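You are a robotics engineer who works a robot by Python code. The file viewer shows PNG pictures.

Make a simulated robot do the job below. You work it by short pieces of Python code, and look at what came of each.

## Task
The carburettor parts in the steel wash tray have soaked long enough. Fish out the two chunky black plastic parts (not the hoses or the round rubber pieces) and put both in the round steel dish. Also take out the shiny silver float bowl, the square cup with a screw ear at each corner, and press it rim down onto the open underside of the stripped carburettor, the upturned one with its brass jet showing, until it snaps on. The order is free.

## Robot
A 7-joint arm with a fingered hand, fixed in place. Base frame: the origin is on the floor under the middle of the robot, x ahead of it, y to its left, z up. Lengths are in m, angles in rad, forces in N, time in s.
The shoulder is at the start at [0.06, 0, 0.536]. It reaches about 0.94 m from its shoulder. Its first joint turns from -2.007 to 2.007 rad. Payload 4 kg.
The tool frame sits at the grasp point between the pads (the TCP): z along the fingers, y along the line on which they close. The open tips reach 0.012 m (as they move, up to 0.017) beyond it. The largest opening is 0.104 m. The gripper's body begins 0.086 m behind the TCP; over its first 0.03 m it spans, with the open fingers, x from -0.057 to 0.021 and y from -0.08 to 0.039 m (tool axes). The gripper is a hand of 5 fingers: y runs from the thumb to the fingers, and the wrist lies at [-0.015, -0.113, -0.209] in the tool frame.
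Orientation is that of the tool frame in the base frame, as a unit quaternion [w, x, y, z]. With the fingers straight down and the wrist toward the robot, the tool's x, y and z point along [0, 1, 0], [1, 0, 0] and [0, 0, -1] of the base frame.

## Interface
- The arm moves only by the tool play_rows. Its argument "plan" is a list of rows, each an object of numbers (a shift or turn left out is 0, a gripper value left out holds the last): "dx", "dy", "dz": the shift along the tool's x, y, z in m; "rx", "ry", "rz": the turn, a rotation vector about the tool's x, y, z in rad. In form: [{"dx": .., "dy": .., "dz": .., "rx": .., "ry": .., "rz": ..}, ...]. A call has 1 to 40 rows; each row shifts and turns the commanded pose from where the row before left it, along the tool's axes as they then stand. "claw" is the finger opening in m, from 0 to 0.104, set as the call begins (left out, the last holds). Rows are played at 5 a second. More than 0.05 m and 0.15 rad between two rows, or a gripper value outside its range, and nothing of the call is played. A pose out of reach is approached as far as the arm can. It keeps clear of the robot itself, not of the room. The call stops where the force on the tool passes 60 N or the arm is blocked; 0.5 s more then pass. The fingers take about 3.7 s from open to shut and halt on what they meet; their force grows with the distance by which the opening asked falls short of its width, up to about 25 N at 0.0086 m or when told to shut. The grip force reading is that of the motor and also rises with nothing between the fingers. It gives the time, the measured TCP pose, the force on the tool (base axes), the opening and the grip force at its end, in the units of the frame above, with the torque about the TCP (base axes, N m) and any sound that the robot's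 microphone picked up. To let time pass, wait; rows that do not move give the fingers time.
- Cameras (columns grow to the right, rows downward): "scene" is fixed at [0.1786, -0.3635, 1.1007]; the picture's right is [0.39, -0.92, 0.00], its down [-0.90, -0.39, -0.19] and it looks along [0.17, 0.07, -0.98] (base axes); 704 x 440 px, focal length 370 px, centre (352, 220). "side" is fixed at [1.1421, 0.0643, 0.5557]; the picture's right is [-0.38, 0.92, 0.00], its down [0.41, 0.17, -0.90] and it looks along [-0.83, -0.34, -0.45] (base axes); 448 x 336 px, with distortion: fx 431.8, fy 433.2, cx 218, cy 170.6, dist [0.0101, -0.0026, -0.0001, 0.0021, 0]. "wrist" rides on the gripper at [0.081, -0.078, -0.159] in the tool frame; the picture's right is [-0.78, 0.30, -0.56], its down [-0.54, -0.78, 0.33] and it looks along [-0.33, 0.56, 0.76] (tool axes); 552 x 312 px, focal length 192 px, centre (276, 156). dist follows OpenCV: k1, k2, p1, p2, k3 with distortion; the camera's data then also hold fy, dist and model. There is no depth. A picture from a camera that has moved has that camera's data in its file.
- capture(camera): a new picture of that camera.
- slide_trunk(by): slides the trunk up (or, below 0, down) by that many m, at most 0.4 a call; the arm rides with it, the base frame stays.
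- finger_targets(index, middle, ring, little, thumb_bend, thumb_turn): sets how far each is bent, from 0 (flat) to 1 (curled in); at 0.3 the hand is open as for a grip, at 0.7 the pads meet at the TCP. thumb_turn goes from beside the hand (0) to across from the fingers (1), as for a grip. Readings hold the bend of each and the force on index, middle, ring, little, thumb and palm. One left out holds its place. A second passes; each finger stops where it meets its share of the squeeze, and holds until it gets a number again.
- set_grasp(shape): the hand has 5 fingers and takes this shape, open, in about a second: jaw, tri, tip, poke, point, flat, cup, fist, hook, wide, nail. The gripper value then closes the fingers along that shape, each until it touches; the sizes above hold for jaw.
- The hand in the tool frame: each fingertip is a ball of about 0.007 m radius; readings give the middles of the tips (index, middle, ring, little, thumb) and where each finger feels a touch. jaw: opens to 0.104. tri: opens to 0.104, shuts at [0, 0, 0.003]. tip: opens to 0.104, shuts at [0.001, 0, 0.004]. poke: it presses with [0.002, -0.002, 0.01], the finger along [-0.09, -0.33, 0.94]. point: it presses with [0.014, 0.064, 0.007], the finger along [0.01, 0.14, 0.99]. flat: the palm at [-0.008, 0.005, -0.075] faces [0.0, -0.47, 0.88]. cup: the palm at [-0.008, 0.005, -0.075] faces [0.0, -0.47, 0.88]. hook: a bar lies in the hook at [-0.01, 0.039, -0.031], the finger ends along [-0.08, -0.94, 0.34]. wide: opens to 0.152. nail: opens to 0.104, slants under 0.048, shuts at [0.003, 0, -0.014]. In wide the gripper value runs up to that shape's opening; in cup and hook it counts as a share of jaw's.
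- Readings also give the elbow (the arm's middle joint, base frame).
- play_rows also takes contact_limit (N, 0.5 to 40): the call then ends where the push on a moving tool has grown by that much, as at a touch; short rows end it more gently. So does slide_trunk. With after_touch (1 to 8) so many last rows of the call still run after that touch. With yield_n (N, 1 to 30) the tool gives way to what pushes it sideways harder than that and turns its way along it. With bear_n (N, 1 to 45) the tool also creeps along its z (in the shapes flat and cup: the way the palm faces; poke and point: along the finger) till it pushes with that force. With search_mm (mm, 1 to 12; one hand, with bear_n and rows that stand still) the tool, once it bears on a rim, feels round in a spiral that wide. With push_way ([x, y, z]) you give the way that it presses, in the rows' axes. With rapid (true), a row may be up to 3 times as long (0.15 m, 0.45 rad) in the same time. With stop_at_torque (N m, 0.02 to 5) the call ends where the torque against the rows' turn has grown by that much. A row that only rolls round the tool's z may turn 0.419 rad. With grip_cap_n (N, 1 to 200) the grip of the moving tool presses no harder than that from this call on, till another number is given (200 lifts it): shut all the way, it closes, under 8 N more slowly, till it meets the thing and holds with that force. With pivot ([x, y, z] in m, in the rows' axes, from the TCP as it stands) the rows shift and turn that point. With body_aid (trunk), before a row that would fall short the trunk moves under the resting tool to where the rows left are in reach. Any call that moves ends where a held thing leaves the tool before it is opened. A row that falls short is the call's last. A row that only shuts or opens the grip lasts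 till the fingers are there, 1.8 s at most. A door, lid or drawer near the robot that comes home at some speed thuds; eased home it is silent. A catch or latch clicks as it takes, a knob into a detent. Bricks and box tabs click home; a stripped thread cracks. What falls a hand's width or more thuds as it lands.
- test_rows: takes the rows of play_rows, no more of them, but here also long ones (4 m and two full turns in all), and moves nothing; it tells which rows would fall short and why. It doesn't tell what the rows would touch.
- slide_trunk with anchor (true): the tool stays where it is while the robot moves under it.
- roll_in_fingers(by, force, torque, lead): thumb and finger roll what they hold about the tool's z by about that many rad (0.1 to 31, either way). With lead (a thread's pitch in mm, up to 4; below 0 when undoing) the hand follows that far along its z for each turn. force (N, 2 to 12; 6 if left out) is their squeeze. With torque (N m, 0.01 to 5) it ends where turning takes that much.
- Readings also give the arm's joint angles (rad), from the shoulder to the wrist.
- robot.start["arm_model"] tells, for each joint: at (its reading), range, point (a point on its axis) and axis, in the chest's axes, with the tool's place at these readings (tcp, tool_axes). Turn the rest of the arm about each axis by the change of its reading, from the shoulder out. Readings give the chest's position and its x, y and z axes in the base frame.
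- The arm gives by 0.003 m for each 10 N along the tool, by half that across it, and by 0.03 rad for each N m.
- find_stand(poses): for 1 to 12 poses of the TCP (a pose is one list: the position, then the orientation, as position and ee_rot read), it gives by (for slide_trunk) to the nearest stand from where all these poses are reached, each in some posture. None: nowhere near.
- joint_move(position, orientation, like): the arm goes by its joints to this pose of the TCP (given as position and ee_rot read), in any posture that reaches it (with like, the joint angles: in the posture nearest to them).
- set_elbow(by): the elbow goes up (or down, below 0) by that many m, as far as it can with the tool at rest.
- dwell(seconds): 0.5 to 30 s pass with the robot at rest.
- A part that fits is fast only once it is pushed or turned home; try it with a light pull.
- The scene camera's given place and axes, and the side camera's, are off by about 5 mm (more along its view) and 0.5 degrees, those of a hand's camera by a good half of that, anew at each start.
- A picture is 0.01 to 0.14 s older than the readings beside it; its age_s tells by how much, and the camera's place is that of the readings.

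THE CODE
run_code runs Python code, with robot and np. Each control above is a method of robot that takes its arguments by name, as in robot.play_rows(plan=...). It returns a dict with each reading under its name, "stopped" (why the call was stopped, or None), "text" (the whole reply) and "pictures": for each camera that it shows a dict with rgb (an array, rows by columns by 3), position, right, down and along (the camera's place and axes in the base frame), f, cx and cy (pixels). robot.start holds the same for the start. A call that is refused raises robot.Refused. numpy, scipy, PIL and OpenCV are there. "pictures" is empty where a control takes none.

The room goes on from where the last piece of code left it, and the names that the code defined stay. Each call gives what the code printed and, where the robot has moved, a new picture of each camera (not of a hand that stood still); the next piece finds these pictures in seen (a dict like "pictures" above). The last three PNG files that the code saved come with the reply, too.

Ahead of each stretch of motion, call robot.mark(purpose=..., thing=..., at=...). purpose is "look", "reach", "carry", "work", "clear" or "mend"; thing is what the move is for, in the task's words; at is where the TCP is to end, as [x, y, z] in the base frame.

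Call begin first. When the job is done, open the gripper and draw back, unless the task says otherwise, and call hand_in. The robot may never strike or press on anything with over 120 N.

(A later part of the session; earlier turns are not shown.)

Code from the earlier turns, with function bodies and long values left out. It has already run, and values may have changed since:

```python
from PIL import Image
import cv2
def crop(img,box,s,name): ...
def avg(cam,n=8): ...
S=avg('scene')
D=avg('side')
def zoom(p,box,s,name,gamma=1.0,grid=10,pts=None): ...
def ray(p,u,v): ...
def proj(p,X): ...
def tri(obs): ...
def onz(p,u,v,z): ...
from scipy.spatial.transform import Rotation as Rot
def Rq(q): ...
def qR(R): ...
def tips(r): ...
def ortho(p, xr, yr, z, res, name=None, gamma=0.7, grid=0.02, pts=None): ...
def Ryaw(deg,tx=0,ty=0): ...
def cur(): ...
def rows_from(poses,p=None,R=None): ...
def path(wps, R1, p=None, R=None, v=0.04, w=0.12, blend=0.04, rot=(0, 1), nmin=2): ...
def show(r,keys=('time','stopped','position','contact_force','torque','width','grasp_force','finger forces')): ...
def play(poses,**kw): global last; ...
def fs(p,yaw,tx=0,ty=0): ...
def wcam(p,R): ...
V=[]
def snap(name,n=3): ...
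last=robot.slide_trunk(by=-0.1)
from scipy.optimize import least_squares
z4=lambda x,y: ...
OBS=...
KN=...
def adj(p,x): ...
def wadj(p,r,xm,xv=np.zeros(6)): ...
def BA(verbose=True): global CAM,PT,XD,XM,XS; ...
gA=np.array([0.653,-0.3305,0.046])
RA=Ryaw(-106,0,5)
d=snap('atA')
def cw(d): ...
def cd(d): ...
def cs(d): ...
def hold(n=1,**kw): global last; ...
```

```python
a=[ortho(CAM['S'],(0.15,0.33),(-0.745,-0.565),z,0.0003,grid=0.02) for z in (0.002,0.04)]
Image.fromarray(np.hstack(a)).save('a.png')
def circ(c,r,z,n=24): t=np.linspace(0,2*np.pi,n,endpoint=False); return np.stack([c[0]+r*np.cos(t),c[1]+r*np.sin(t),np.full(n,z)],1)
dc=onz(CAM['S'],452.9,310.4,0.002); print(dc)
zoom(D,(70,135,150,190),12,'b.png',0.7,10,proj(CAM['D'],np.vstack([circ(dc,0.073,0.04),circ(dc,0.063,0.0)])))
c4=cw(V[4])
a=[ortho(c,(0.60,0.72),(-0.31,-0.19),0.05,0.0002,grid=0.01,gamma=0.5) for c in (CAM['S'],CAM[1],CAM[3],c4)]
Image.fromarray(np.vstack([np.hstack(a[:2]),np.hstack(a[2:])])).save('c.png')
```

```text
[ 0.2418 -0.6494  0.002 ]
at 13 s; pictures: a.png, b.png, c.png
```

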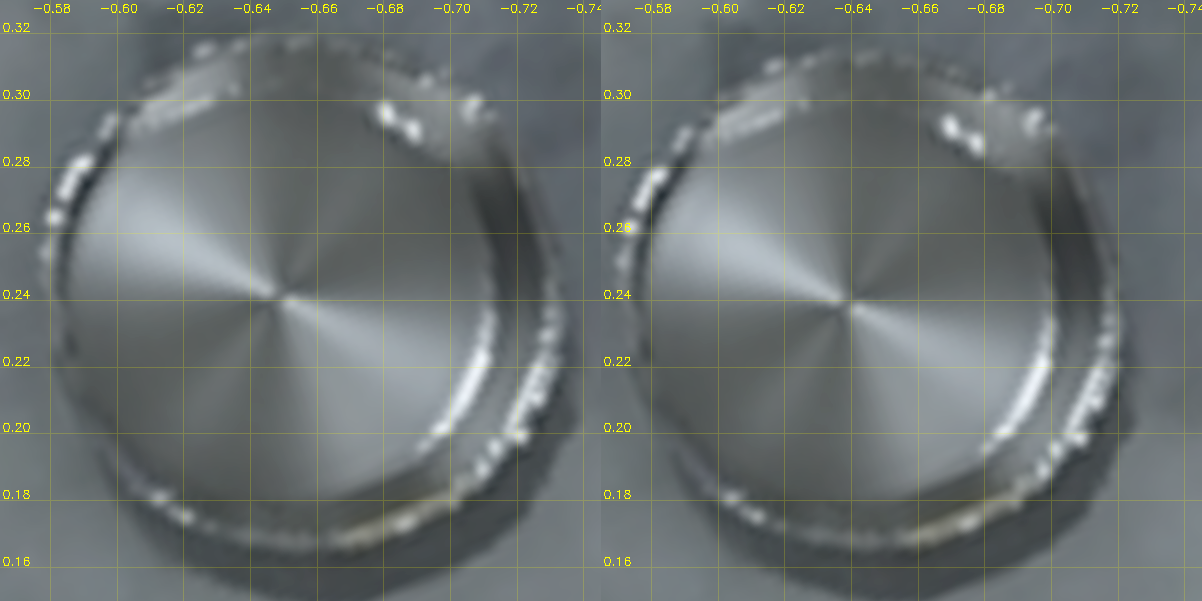

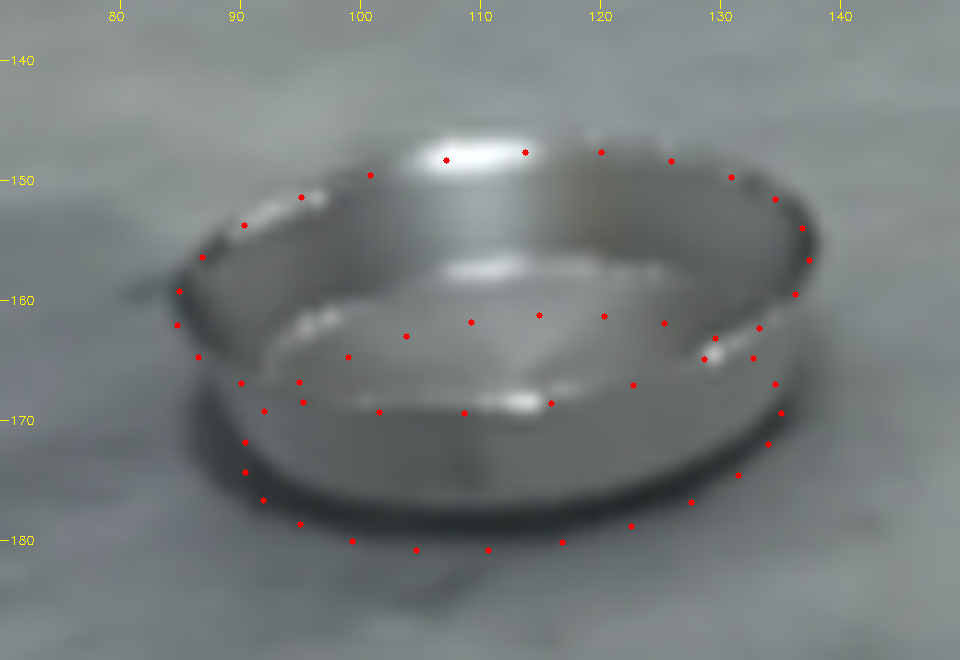

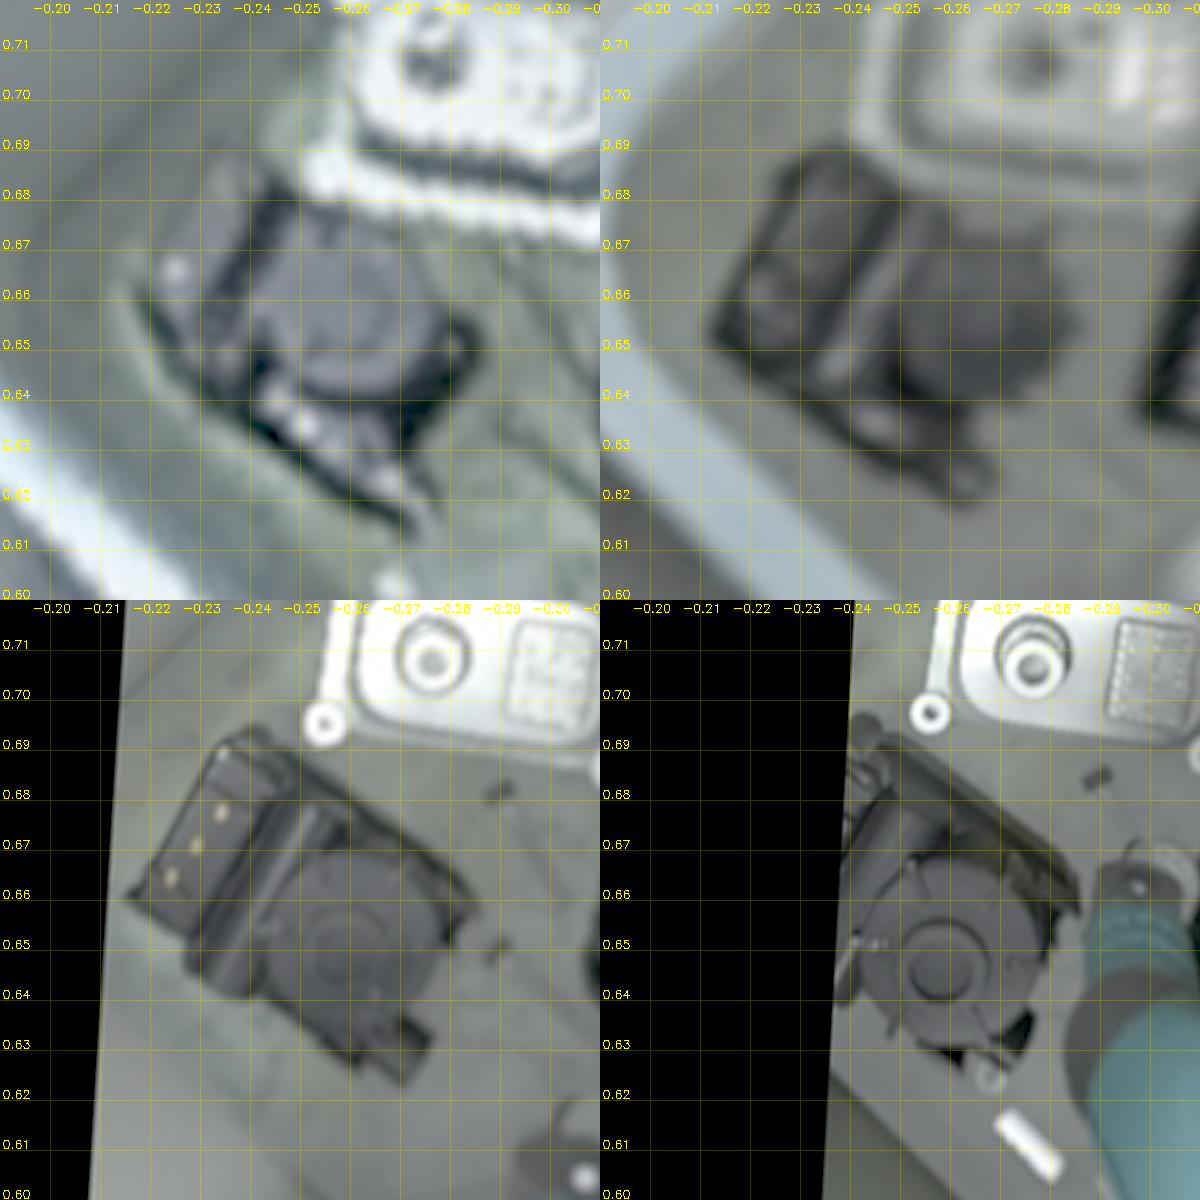

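```python
from scipy.optimize import differential_evolution
def dens(P,n=6):
    P=np.array(P,float); return np.vstack([P[i]+(P[(i+1)%len(P)]-P[i])*t for i in range(len(P)) for t in np.linspace(0,1,n,endpoint=False)])
PA=dens([(-.019,-.019),(.031,-.017),(.039,-.006),(.039,.006),(.031,.015),(-.019,.017)])
PB=dens([(.029,-.018),(.029,.022),(-.029,.021),(-.029,0),(-.038,-.005),(-.042,-.021)])
FA=[(0.009,.028,.0075,.065),(-.009,.028,.0075,.065),(0,-.029,.008,.065),(0.009,.041,.009,.071),(-.009,.041,.009,.071),(0,-.036,.009,.071)]
FB=[(0.009,.032,.0075,.066),(-.009,.032,.0075,.066),(0,-.032,.008,.066),(0.009,.043,.009,.071),(-.009,.043,.009,.071),(0,-.038,.009,.071)]
def T2(P,x,y,yaw):
    a=np.radians(yaw); ty=np.array([np.cos(a),np.sin(a)]); tx=np.array([-np.sin(a),np.cos(a)]); P=np.atleast_2d(P)
    return np.array([x,y])+P[:,:1]*tx+P[:,1:2]*ty
def clr(v):
    A=T2(PA,*v[:3]);B=T2(PB,*v[3:]); Ac=(A*1000).astype(np.float32)
    c=[.064-np.linalg.norm(A,axis=1).max(),.064-np.linalg.norm(B,axis=1).max()]
    sd=lambda q:-cv2.pointPolygonTest(Ac,(float(q[0]*1000),float(q[1]*1000)),True)/1000
    c.append(min(sd(q) for q in B))
    for f in FA: c.append(f[3]-f[2]-np.linalg.norm(T2(f[:2],*v[:3])))
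    for f in FB:
        q=T2(f[:2],*v[3:])[0]; c.append(f[3]-f[2]-np.linalg.norm(q))
        if f[3]<.07: c.append(sd(q)-f[2])
    return min(c)
for seed in range(3):
    s=differential_evolution(lambda v:-clr(v),[(-.04,.04),(-.04,.04),(-125,-70),(-.04,.04),(-.04,.04),(-100,-30)],seed=seed,maxiter=70,popsize=12,polish=False)
    print(s.x,-s.fun)
```

```text
[   0.0125    0.0221 -123.7221   -0.0021   -0.0229  -31.9644] 0.0005901663327842754
[  0.0002  -0.0013 -94.444    0.0104   0.001  -94.4588] -2.3580941316085063e-06
[  0.0165  -0.0061 -76.7861   0.026   -0.0027 -77.1341] -9.905913775351786e-06
at 13 s; pictures: none, as the robot has not moved
```

```python
dc=np.array([0.2415,-0.6475,0.002]); RA2=Ryaw(-122,0,5)
dA=np.array([dc[0]+0.0115,dc[1]+0.0205,0.020])
robot.mark(purpose='carry',thing='ribbed black plastic part to the round steel dish',at=dA.tolist())
p,R=cur()
pp=path([p-R[:,2]*0.115,dA+[0,0,0.125],dA+[0,0,0.055]],RA2,v=0.035,blend=0.06,rot=(0.15,0.85))
t=robot.test_rows(plan=rows_from(pp))['text']; print(len(pp),t)
if t.startswith('every'):
    play(pp); d=snap('overDish')
    zoom(d['w'],(150,90,400,312),4,'a.png',0.6,20,proj(cw(d),np.vstack([circ(dc,0.072,0.04),dc])))
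    zoom(d['d'],(60,90,180,190),8,'b.png',0.6,10,proj(cd(d),tips(last)))
```

```text
21 every row is in reach
fingertips at the last pose, as now bent (base frame): [[0.25, -0.652, 0.071], [0.234, -0.643, 0.07], [0.232, -0.606, 0.134], [0.222, -0.6, 0.139], [0.267, -0.607, 0.072]]
{'time': 17.9, 'stopped': None, 'position': [0.2523, -0.6276, 0.074], 'contact_force': [-0.8, 0.4, -0.5], 'torque': [0.03, -0.04, -0.02], 'width': 0.0309, 'grasp_force': 16.0, 'finger forces': [8.6, 7.8, 0.1, 0.0, 16.3, 0.0]} yaw -121.7 z [ 0.0786 -0.0452 -0.9959]
at 18 s; pictures: scene, wrist, side, a.png, b.png
```

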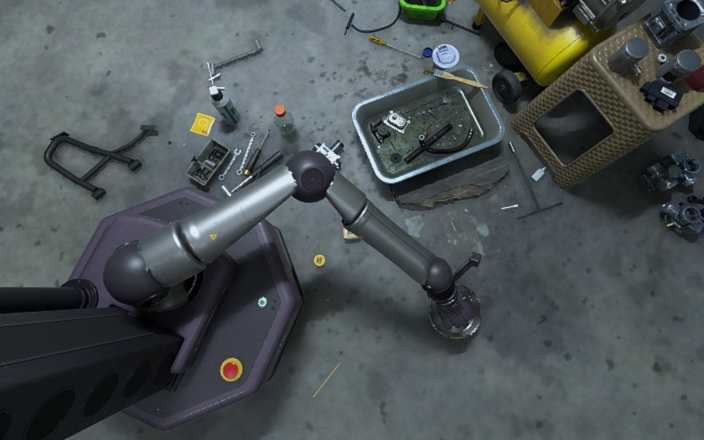

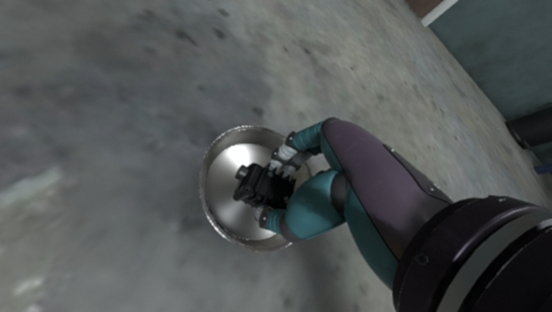

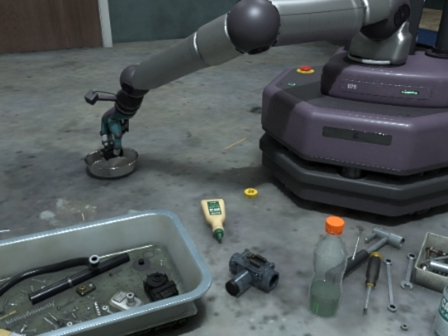

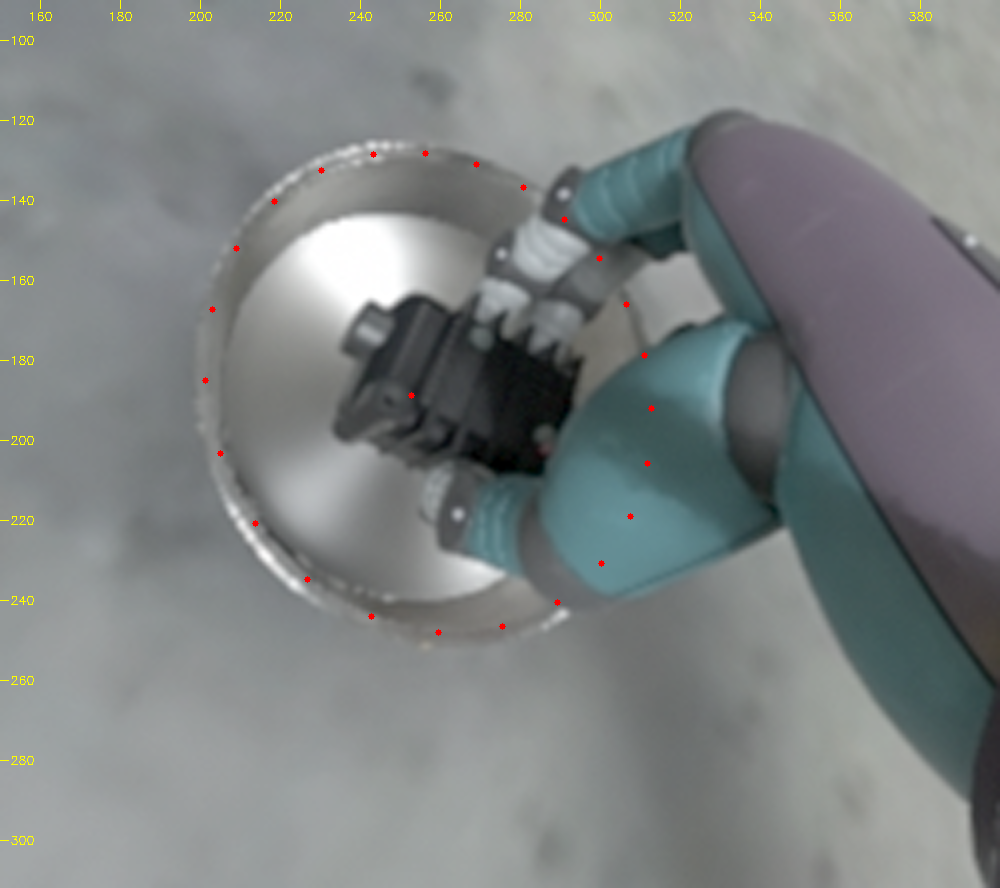

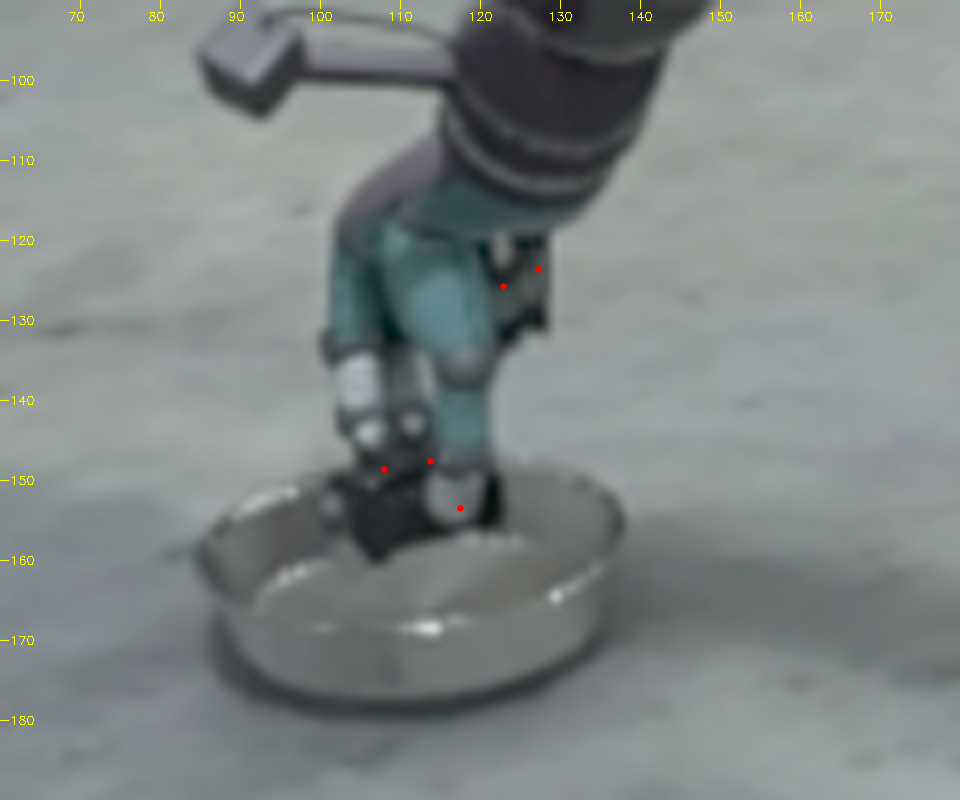

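```python
dc=np.array([0.243,-0.648,0.002])
dA=np.array([dc[0]+0.0115,dc[1]+0.021,0.017])
play(path([dA],RA2,v=0.008),contact_limit=3)
print(last['text'])
```

```text
{'time': 20.5, 'stopped': "stopped in row 8: the force on the tool changed by as much as was asked; the commanded pose now lies on the row's line, as far along as the tool got", 'position': [0.256, -0.6276, 0.0363], 'contact_force': [0.6, -0.6, 0.7], 'torque': [0.0, 0.01, 0.02], 'width': 0.0315, 'grasp_force': 15.8, 'finger forces': [8.4, 7.8, 0.0, 0.0, 16.0, 0.1]} yaw -121.7 z [ 0.0786 -0.0452 -0.9959]
time: 20.5
position: [0.256, -0.6276, 0.0363]
ee_rot: [0.011, 0.961, -0.273, 0.044]
contact_force: [0.6, -0.6, 0.7]
torque: [0.0, 0.01, 0.02]
width: 0.0315
grasp_force: 15.8
shape: tri
bend: [0.58, 0.59, 1.0, 1.0, 0.56, 1.0]
finger forces: [8.4, 7.8, 0.0, 0.0, 16.0, 0.1]
fingertips: [[0.0085, 0.022, 0.0045], [-0.0087, 0.0224, 0.0046], [-0.0247, -0.0039, -0.0663], [-0.0372, -0.0051, -0.0712], [0.0014, -0.025, 0.0028]]
touch: [[0.0094, 0.0182, 0.0041], [-0.0079, 0.0181, 0.0036], -, -, [0.0015, -0.0199, 0.0027]]
joint angles: [0.642, 1.649, -1.07, 1.124, 1.079, 0.476, 0.66]
elbow: [0.3421, -0.2081, 0.4052]
joints allow a turn about the tool's z of: [1.047, -0.175]
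trunk travel left (down, up): [-0.014, 0.976]
chest position: [-0.0003, -0.0011, 0.4338]
chest axes: [[1.0, 0.0, -0.0019], [0.0, 1.0, 0.0005], [0.0019, -0.0005, 1.0]]
stopped in row 8: the force on the tool changed by as much as was asked; the commanded pose now lies on the row's line, as far along as the tool got
at 20 s; pictures: scene, wrist, side
```

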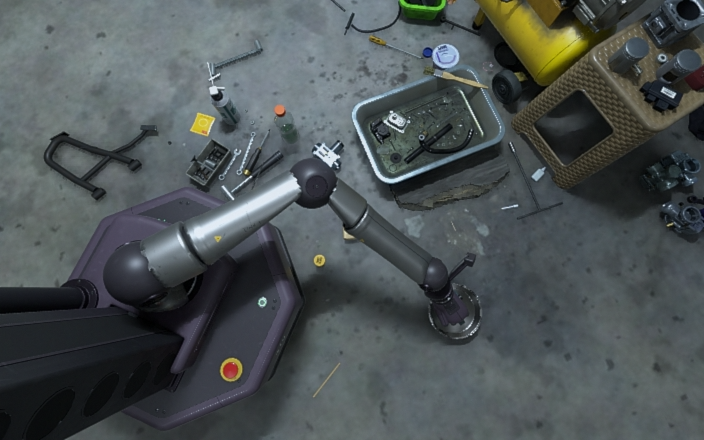

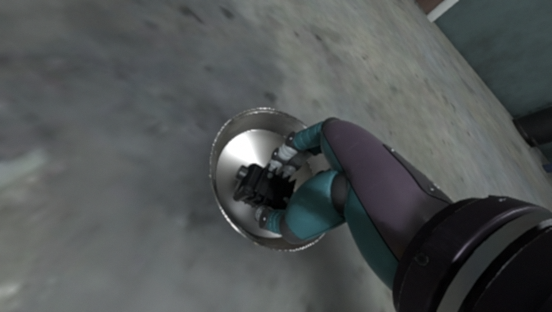

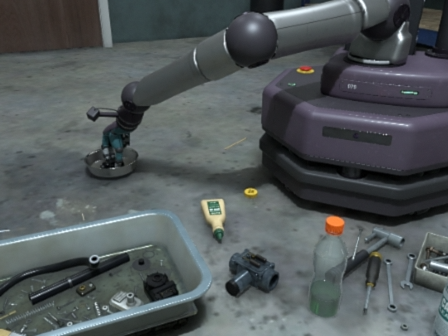

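```python
d5=V[5]; c5=cw(d5)
zz=lambda x,y:(150+x/4,90+y/4)
edge=[zz(*q) for q in [(370,214),(300,232),(250,280),(222,370),(240,470),(290,548),(400,600),(470,597),(440,224)]]
for z in (0.002,0.008,0.012,0.016,0.02):
    Q=np.array([onz(c5,*e,z)[:2] for e in edge]); s=least_squares(lambda v:np.linalg.norm(Q-v[:2],axis=1)-v[2],[.24,-.65,.06])
    print(z,s.x,'side far edge r',np.linalg.norm(onz(CAM['D'],110.5,157.3,z)[:2]-dc[:2]),'scene centre',onz(CAM['S'],452.9,310.4,z))
d=snap('inDish')
zoom(d['w'],(190,90,360,270),5,'a.png',0.6,20,proj(cw(d),np.vstack([circ(dc,0.073,0.042),circ(dc,0.063,0.016)])))
zoom(d['d'],(70,120,160,190),11,'b.png',0.6,10,proj(cd(d),tips(last)))
```

```text
0.002 [ 0.2366 -0.6494  0.0666] side far edge r 0.09221069412923417 scene centre [ 0.2418 -0.6494  0.002 ]
0.008 [ 0.2395 -0.6481  0.0649] side far edge r 0.07876594847968856 scene centre [ 0.2415 -0.6478  0.008 ]
0.012 [ 0.2414 -0.6473  0.0638] side far edge r 0.06980405967178352 scene centre [ 0.2413 -0.6467  0.012 ]
0.016 [ 0.2432 -0.6464  0.0627] side far edge r 0.060843716661344055 scene centre [ 0.241  -0.6457  0.016 ]
0.02 [ 0.2451 -0.6456  0.0615] side far edge r 0.05188572030353795 scene centre [ 0.2408 -0.6447  0.02  ]
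at 20 s; pictures: a.png, b.png
```

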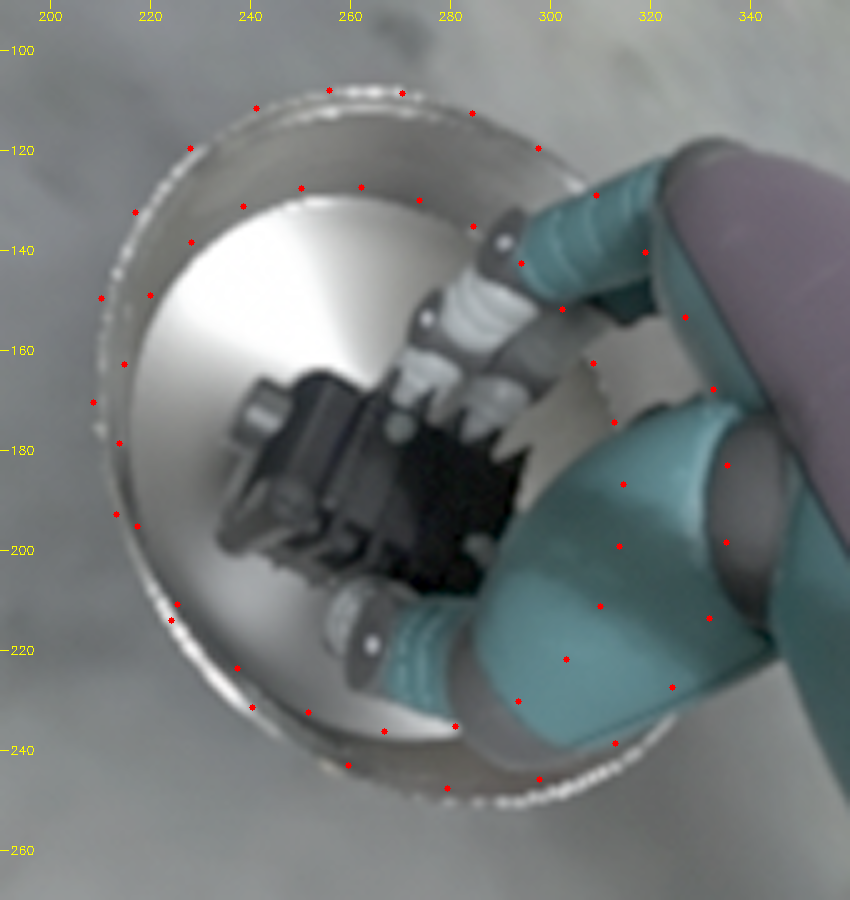

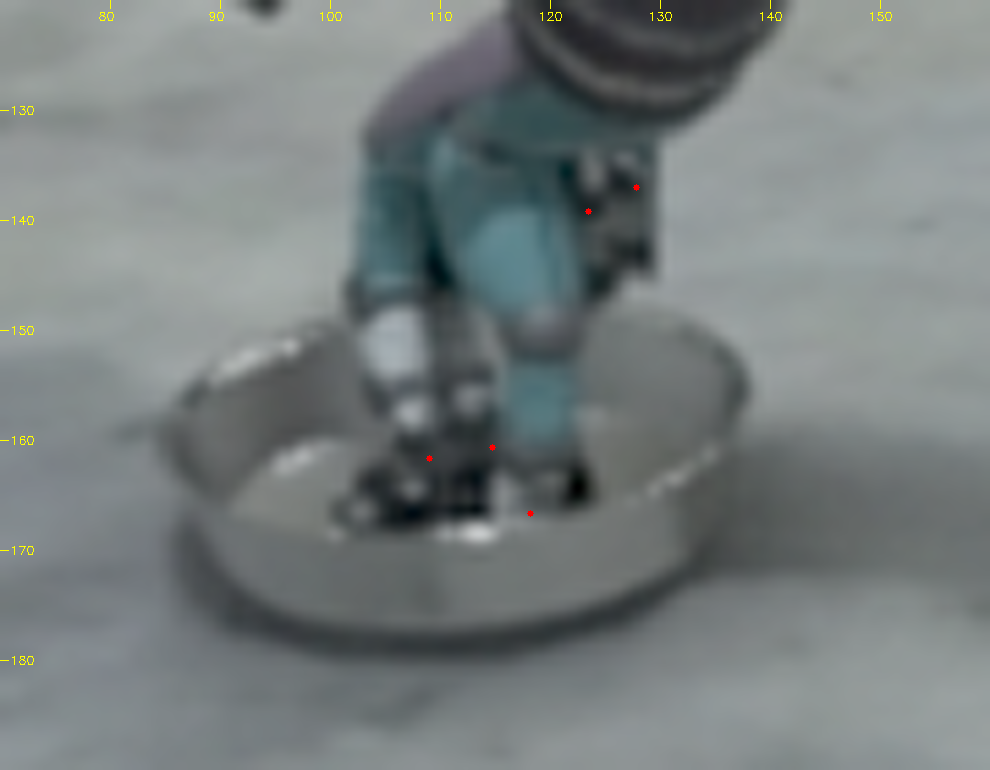

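```python
z5=lambda x,y:(170+x/5,100+y/5)
for n,uv in {'ring':(540,170),'screwA':(501,381),'brass':(305,181),'e1':(131,453),'e2':(334,523),'e3':(215,913),'spigot':(183,744),'Bround':(533,895),'bwasher':(147,249)}.items(): OBS[n][4]=z5(*uv)
z7=lambda x,y:(60+x/7,200+y/7)
OBS['plate1']={4:z5(146,613),'D':(119.6,302.3)}
OBS['plate2']={4:z5(179,514),'D':(112.6,298.7)}
BA()
r4=V[4]['r']; R4=Rq(r4['ee_rot'])
for n,a,b in [('idxPIP',(617,172),(266,358)),('thumbIP',(467,627),(520,527)),('thumbMCP',(610,690),(538,432))]:
    X,e=tri([(CAM[4],*z5(*a)),(CAM['D'],*z7(*b))]); print(n,R4.T@(X-r4['position']),e)
a=[ortho(c,(0.665,0.75),(-0.335,-0.24),z,0.00016,grid=0.01,gamma=0.9) for z in (0.031,0.051) for c in (CAM[3],CAM[4])]
Image.fromarray(np.vstack([np.hstack(a[:2]),np.hstack(a[2:])])).save('c.png')
```

```text
[-0.0005  0.002   0.0016  0.0013 -0.0003 -0.0048] [ 0.0016 -0.0012 -0.0008  0.0003 -0.0024  0.0078] [-0.001   0.      0.0014  0.0061 -0.0019  0.0015] 26.36907453900749
ring [ 0.6686 -0.3754  0.0781] [0.0009 0.0009 0.0015] {'S': 0.1, 'D': 0.1, 1: 0.3, 2: 0.3, 3: 0.1, 4: 0.1}
screwA [ 0.6632 -0.3412  0.0573] [0.0009 0.0008 0.0015] {'S': 0.1, 'D': 0.2, 1: 0.2, 2: 0.0, 3: 0.0, 4: 0.1}
screwB [ 0.6442 -0.3208  0.0573] [0.0009 0.0008 0.0015] {'S': 0.1, 'D': 0.2, 1: 0.1, 2: 0.1, 3: 0.3}
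spigot [ 0.7092 -0.2764  0.0652] [0.0009 0.0008 0.0014] {'S': 0.4, 'D': 0.3, 1: 0.4, 2: 0.2, 3: 0.2, 4: 0.2}
e1 [ 0.7217 -0.3209  0.0333] [0.0009 0.0009 0.0016] {'S': 0.1, 'D': 0.2, 2: 0.0, 3: 0.2, 4: 0.2}
e2 [ 0.684  -0.315   0.0339] [0.0009 0.0009 0.002 ] {1: 0.4, 2: 0.2, 3: 0.1, 4: 0.1}
e3 [ 0.6935 -0.2539  0.0344] [0.0009 0.0008 0.0021] {'S': 0.2, 2: 0.4, 3: 0.2, 4: 0.2}
e4 [ 0.7318 -0.2594  0.0333] [0.0009 0.0009 0.0019] {'S': 0.1, 1: 0.1, 2: 0.2, 3: 0.1}
brass [ 0.7029 -0.381   0.0393] [0.0009 0.001  0.0016] {'S': 0.2, 'D': 0.2, 1: 0.7, 2: 0.1, 3: 0.1, 4: 0.3}
diaph [ 0.5981 -0.3273  0.0371] [0.0012 0.0009 0.0018] {'S': 0.4, 'D': 0.3, 2: 0.5}
washer [ 0.7713 -0.3522  0.0311] [0.0009 0.0011 0.0017] {2: 0.1, 3: 0.0, 'D': 0.1}
bwasher [ 0.7278 -0.3623  0.0281] [0.0009 0.0011 0.0022] {2: 0.0, 3: 0.4, 'S': 0.2, 4: 0.2}
ycap [ 0.2233 -0.238   0.0119] [0.0018 0.0014 0.0022] {'S': 0.4, 'D': 0.3, 2: 0.1}
jet [ 0.5217 -0.1312  0.0536] [0.0013 0.001  0.0018] {'D': 0.3, 1: 0.3}
Bround [ 0.654  -0.2595  0.0633] [0.001  0.0008 0.0016] {'D': 0.4, 3: 0.2, 4: 0.2}
Bpin [ 0.6725 -0.2304  0.057 ] [0.001  0.0008 0.0015] {'D': 0.1, 3: 0.1, 2: 0.1}
c1 [ 0.5497 -0.1095  0.0397] [0.0012 0.0009 0.0016] {'S': 0.3, 'D': 0.9, 1: 0.3}
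c2 [ 0.5141 -0.096   0.0394] [0.0012 0.0009 0.0016] {'S': 0.5, 'D': 0.2, 1: 0.3}
c3 [ 0.4925 -0.1542  0.0393] [0.0014 0.001  0.0017] {'S': 0.1, 'D': 0.1}
c4 [ 0.5295 -0.1674  0.0404] [0.0012 0.001  0.0016] {'S': 0.3, 'D': 0.5, 1: 0.8}
plate1 [ 0.7155 -0.2938  0.0488] [0.0009 0.0009 0.0016] {4: 0.1, 'D': 0.1}
plate2 [ 0.714  -0.3088  0.0497] [0.0009 0.0009 0.0017] {4: 0.0, 'D': 0.1}
3 0 D [0.8284 0.578 ]
3 1 D [ 0.9336 -0.1886]
3 4 D [-0.7352 -0.0613]
0 3 D [-0.0734  0.1404]
0 2 D [-0.3213  0.0767]
3 0 W [-0.4923  0.0321]
3 1 W [0.1702 0.0525]
3 4 W [-0.0065 -0.2515]
0 1 W [-0.1765 -0.799 ]
0 2 W [ 0.1422 -0.5594]
0 4 S [0.0173 0.1102]
idxPIP [ 0.019   0.0404 -0.0384] [0.0002, 0.0002]
thumbIP [ 0.0078 -0.0407 -0.0214] [0.0011, 0.0011]
thumbMCP [ 0.0043 -0.0474 -0.0521] [0.0015, 0.0015]
at 20 s; pictures: c.png
```

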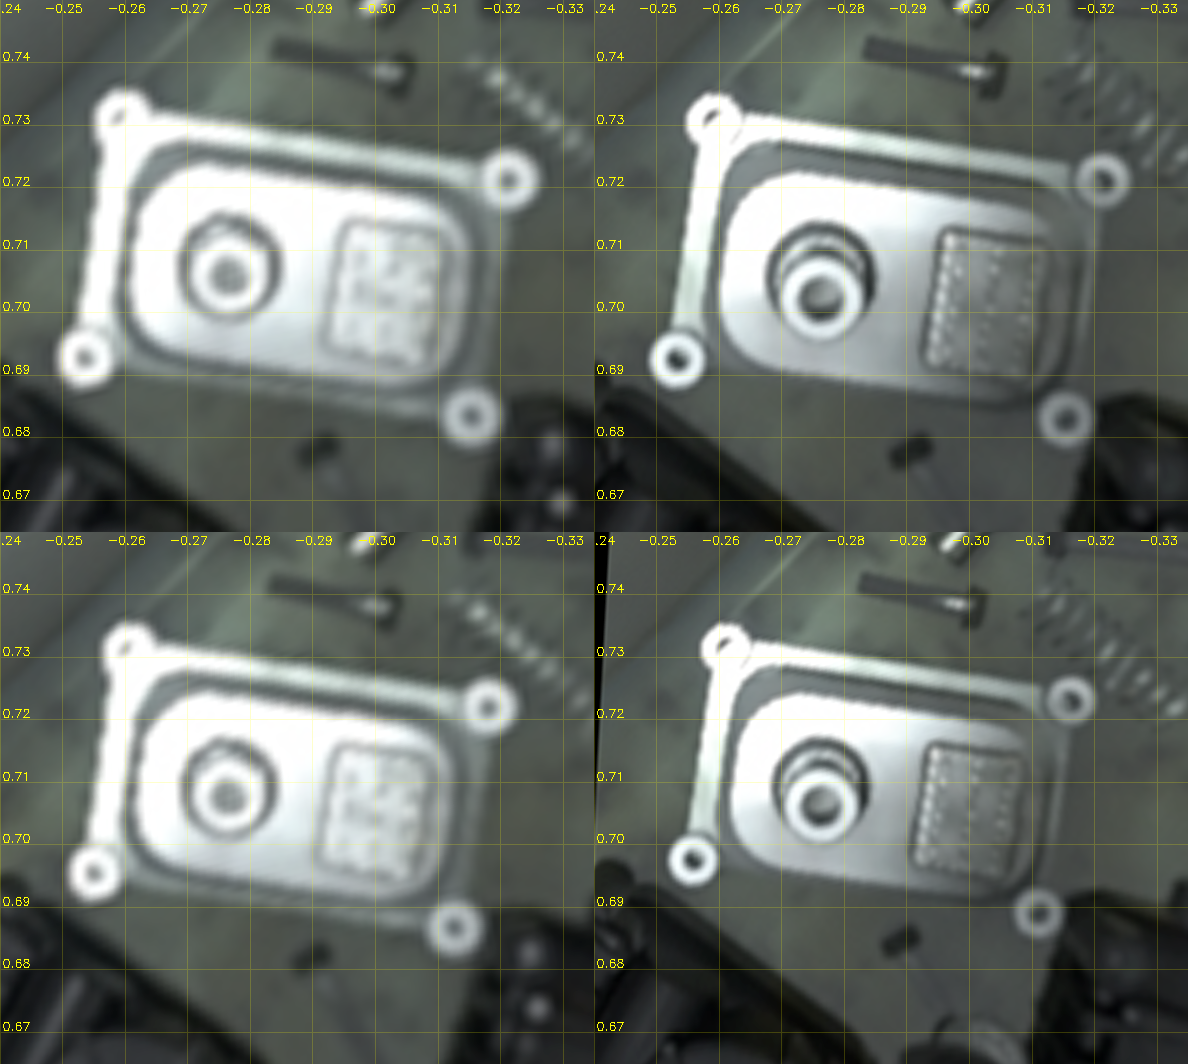

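```python
p,R=cur()
robot.mark(purpose='clear',thing='ribbed black plastic part',at=p.tolist())
hold(1,claw=0.043)
gW=np.array([0.7085,-0.2885,0.043]); RW=Ryaw(-9)
robot.mark(purpose='reach',thing='silver float bowl',at=gW.tolist())
pp=path([p+[0,0,0.11],gW+[0,0,0.115],gW+[0,0,0.045]],RW,v=0.04,blend=0.055,rot=(0.1,0.88))
t=robot.test_rows(plan=rows_from(pp))['text']; print(len(pp),t)
if t.startswith('every') and last['width']>0.04:
    play(pp); d=snap('overBowl')
    E=np.array([PT[k] for k in ('e1','e2','e3','e4','spigot')])
    zoom(d['w'],(170,100,350,290),5,'a.png',0.7,20,proj(cw(d),E))
    zoom(d['d'],(60,200,200,320),7,'b.png',0.6,10,proj(cd(d),tips(last)))
```

```text
{'time': 21.9, 'stopped': None, 'position': [0.256, -0.6275, 0.0364], 'contact_force': [0.1, 0.3, 0.3], 'torque': [-0.01, -0.04, 0.0], 'width': 0.0424, 'grasp_force': 0.1, 'finger forces': [0.0, 0.0, 0.0, 0.0, 0.0, 0.0]} yaw -121.7 z [ 0.0786 -0.0452 -0.9959]
24 every row is in reach
fingertips at the last pose, as now bent (base frame): [[0.74, -0.287, 0.08], [0.736, -0.305, 0.08], [0.699, -0.315, 0.141], [0.696, -0.326, 0.148], [0.681, -0.287, 0.082]]
{'time': 27.2, 'stopped': None, 'position': [0.7095, -0.2905, 0.0849], 'contact_force': [0.9, -0.7, -0.5], 'torque': [0.0, -0.01, -0.01], 'width': 0.0424, 'grasp_force': 0.1, 'finger forces': [0.0, 0.0, 0.1, 0.0, 0.0, 0.0]} yaw -9.2 z [-0.0061 -0.0052 -1.    ]
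at 27 s; pictures: scene, wrist, side, a.png, b.png
```

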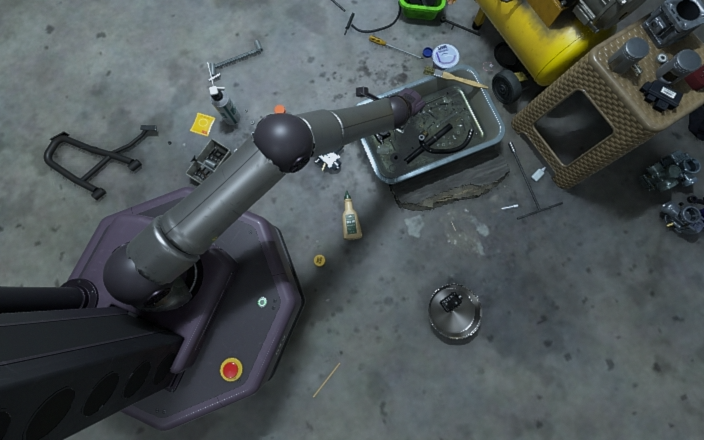

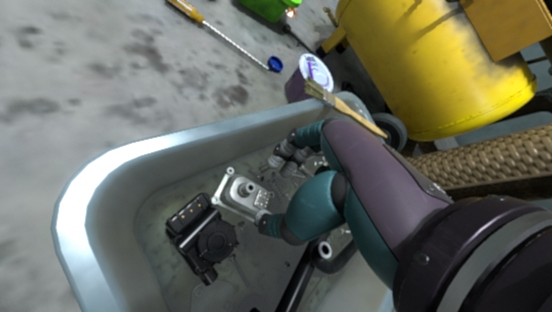

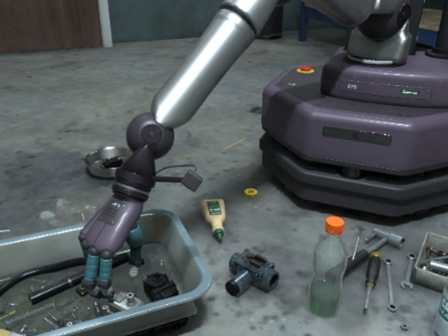

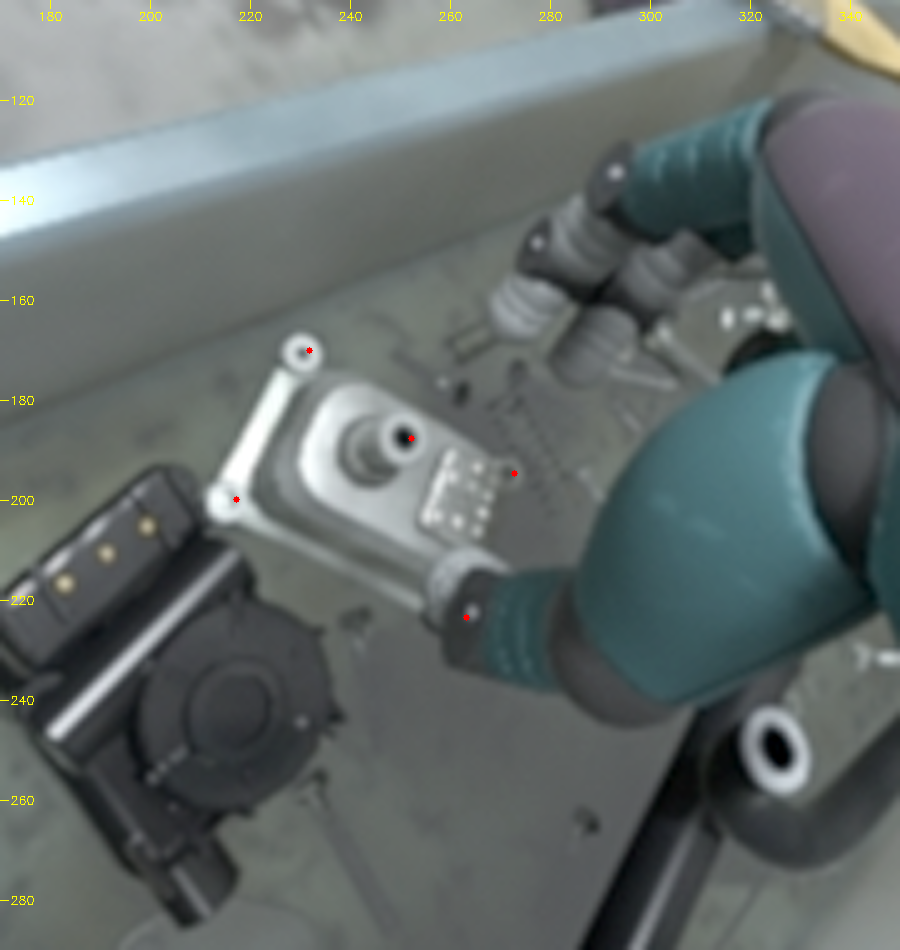

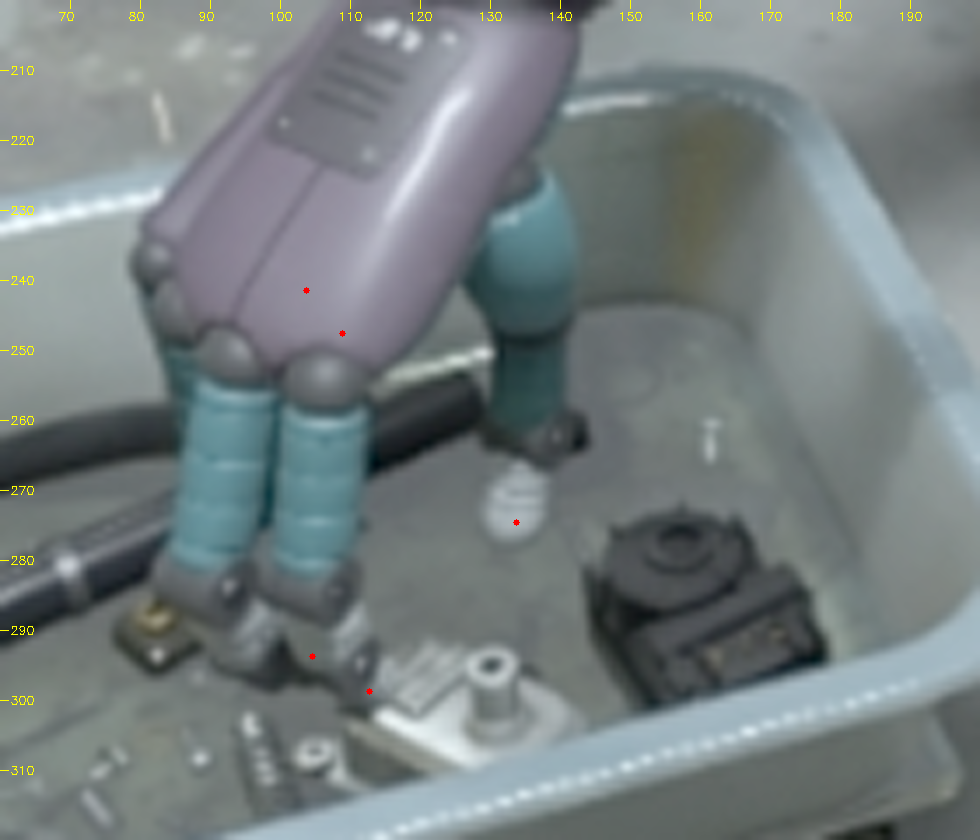

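```python
k=len(V)-1; print(k)
for n,uv in {'ring':(776,750),'e4':(302,352),'e3':(228,500),'spigot':(404,437),'Bround':(229,711),'Bpin':(107,554)}.items(): OBS[n][k]=z5(*uv)
KN.append((k,4,'D',z7(516,513),1.))
BA()
bc=np.mean([PT[n] for n in ('e1','e2','e3','e4')],0); print(bc)
gW=np.array([bc[0],bc[1],0.0425])+RW@np.array([-0.001,0.001,0])
robot.mark(purpose='reach',thing='silver float bowl',at=gW.tolist())
if np.linalg.norm(gW[:2]-[0.7085,-0.2885])<0.003:
    play(path([gW],RW,v=0.008),contact_limit=3); d=snap('atBowl'); print(last['text'])
    E=np.array([PT[k] for k in ('e1','e2','e3','e4','spigot','Bpin')])
    zoom(d['w'],(170,100,350,290),5,'a.png',0.7,20,proj(cw(d),E))
    zoom(d['d'],(60,216,200,336),7,'b.png',0.6,10,proj(cd(d),tips(last)))
```

```text
7
[-0.0005  0.0019  0.0018  0.0014  0.0004 -0.0042] [ 0.0012 -0.0007 -0.0008  0.0014 -0.0024  0.0087] [-0.0016 -0.0001  0.0016  0.0067 -0.0021  0.0005] 32.126226604566945
ring [ 0.6681 -0.3753  0.0771] [0.0006 0.0007 0.0011] {'S': 0.1, 'D': 0.1, 1: 0.3, 2: 0.3, 3: 0.1, 4: 0.0, 7: 0.0}
screwA [ 0.6627 -0.341   0.0564] [0.0006 0.0006 0.0013] {'S': 0.1, 'D': 0.2, 1: 0.2, 2: 0.0, 3: 0.0, 4: 0.1}
screwB [ 0.6438 -0.3206  0.0565] [0.0006 0.0006 0.0013] {'S': 0.1, 'D': 0.2, 1: 0.1, 2: 0.1, 3: 0.3}
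spigot [ 0.7089 -0.2761  0.0646] [0.0005 0.0005 0.0011] {'S': 0.4, 'D': 0.3, 1: 0.4, 2: 0.3, 3: 0.3, 4: 0.2, 7: 0.1}
e1 [ 0.7213 -0.3206  0.0324] [0.0006 0.0006 0.0014] {'S': 0.1, 'D': 0.2, 2: 0.0, 3: 0.2, 4: 0.2}
e2 [ 0.6836 -0.3147  0.0329] [0.0006 0.0006 0.0018] {1: 0.4, 2: 0.2, 3: 0.1, 4: 0.1}
e3 [ 0.693  -0.2535  0.0333] [0.0005 0.0006 0.0013] {'S': 0.2, 2: 0.4, 3: 0.2, 4: 0.2, 7: 0.1}
e4 [ 0.7314 -0.259   0.0322] [0.0006 0.0006 0.0014] {'S': 0.1, 1: 0.1, 2: 0.2, 3: 0.2, 7: 0.3}
brass [ 0.7026 -0.3808  0.0384] [0.0006 0.0008 0.0014] {'S': 0.2, 'D': 0.1, 1: 0.8, 2: 0.1, 3: 0.1, 4: 0.3}
diaph [ 0.5976 -0.3272  0.0363] [0.001  0.0008 0.0016] {'S': 0.4, 'D': 0.3, 2: 0.5}
washer [ 0.771  -0.3518  0.0302] [0.0006 0.0008 0.0014] {2: 0.1, 3: 0.0, 'D': 0.1}
bwasher [ 0.7275 -0.3621  0.0271] [0.0006 0.0009 0.002 ] {2: 0.1, 3: 0.4, 'S': 0.2, 4: 0.2}
ycap [ 0.2225 -0.238   0.0111] [0.0017 0.0014 0.0022] {'S': 0.3, 'D': 0.3, 2: 0.1}
jet [ 0.521 -0.131  0.053] [0.0012 0.0009 0.0017] {'D': 0.3, 1: 0.3}
Bround [ 0.6526 -0.2589  0.0608] [0.0005 0.0005 0.0012] {'D': 0.8, 3: 0.4, 4: 0.2, 7: 0.5}
Bpin [ 0.6723 -0.2302  0.057 ] [0.0005 0.0005 0.0011] {'D': 0.3, 3: 0.1, 2: 0.1, 7: 0.2}
c1 [ 0.549  -0.1092  0.0391] [0.001  0.0008 0.0015] {'S': 0.3, 'D': 0.8, 1: 0.3}
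c2 [ 0.5134 -0.0957  0.0389] [0.001  0.0008 0.0015] {'S': 0.5, 'D': 0.2, 1: 0.3}
c3 [ 0.4918 -0.154   0.0386] [0.0012 0.0009 0.0015] {'S': 0.1, 'D': 0.1}
c4 [ 0.5289 -0.1671  0.0398] [0.001  0.0009 0.0015] {'S': 0.3, 'D': 0.5, 1: 0.8}
plate1 [ 0.7151 -0.2934  0.0481] [0.0006 0.0006 0.0014] {4: 0.1, 'D': 0.1}
plate2 [ 0.7137 -0.3084  0.049 ] [0.0006 0.0006 0.0014] {4: 0.0, 'D': 0.1}
3 0 D [0.5922 0.2791]
3 1 D [ 0.7081 -0.4768]
3 4 D [-1.0043 -0.3181]
0 3 D [-0.2246  0.2525]
0 2 D [-0.4888  0.2084]
3 0 W [-0.5548 -0.3539]
3 1 W [ 0.124  -0.2963]
3 4 W [-0.1971 -0.618 ]
0 1 W [-0.2354 -1.0699]
0 2 W [ 0.0982 -0.8014]
0 4 S [ 0.1951 -0.1813]
7 4 D [-0.2851  1.1667]
[ 0.7073 -0.287   0.0327]
{'time': 30.1, 'stopped': "stopped in row 8: the force on the tool changed by as much as was asked; the commanded pose now lies on the row's line, as far along as the tool got", 'position': [0.7084, -0.2882, 0.0436], 'contact_force': [0.2, -0.3, 0.7], 'torque': [0.01, -0.02, 0.01], 'width': 0.0427, 'grasp_force': 0.0, 'finger forces': [0.0, 0.1, 0.0, 0.0, 0.4, 0.0]} yaw -9.3 z [ 0.  0. -1.]
time: 30.1
position: [0.7084, -0.2882, 0.0436]
ee_rot: [0.0, 0.762, 0.647, 0.0]
contact_force: [0.2, -0.3, 0.7]
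torque: [0.01, -0.02, 0.01]
width: 0.0427
grasp_force: 0.0
shape: tri
bend: [0.53, 0.54, 0.95, 0.96, 0.54, 1.0]
finger forces: [0.0, 0.1, 0.0, 0.0, 0.4, 0.0]
fingertips: [[0.0097, 0.0295, 0.0042], [-0.0088, 0.0285, 0.004], [-0.025, -0.0064, -0.0557], [-0.0367, -0.0078, -0.0621], [0.0005, -0.0284, 0.0029]]
touch: [-, -, -, -, [-0.0056, -0.0325, 0.0126]]
joint angles: [0.517, 1.412, 0.059, 0.895, 0.628, 0.271, -0.923]
elbow: [0.3622, -0.1716, 0.489]
joints allow a turn about the tool's z of: [1.571, -0.698]
trunk travel left (down, up): [-0.014, 0.976]
chest position: [0.0001, -0.0008, 0.4338]
chest axes: [[1.0, 0.0, -0.0027], [0.0, 1.0, -0.0001], [0.0027, 0.0001, 1.0]]
stopped in row 8: the force on the tool changed by as much as was asked; the commanded pose now lies on the row's line, as far along as the tool got
at 30 s; pictures: scene, wrist, side, a.png, b.png
```

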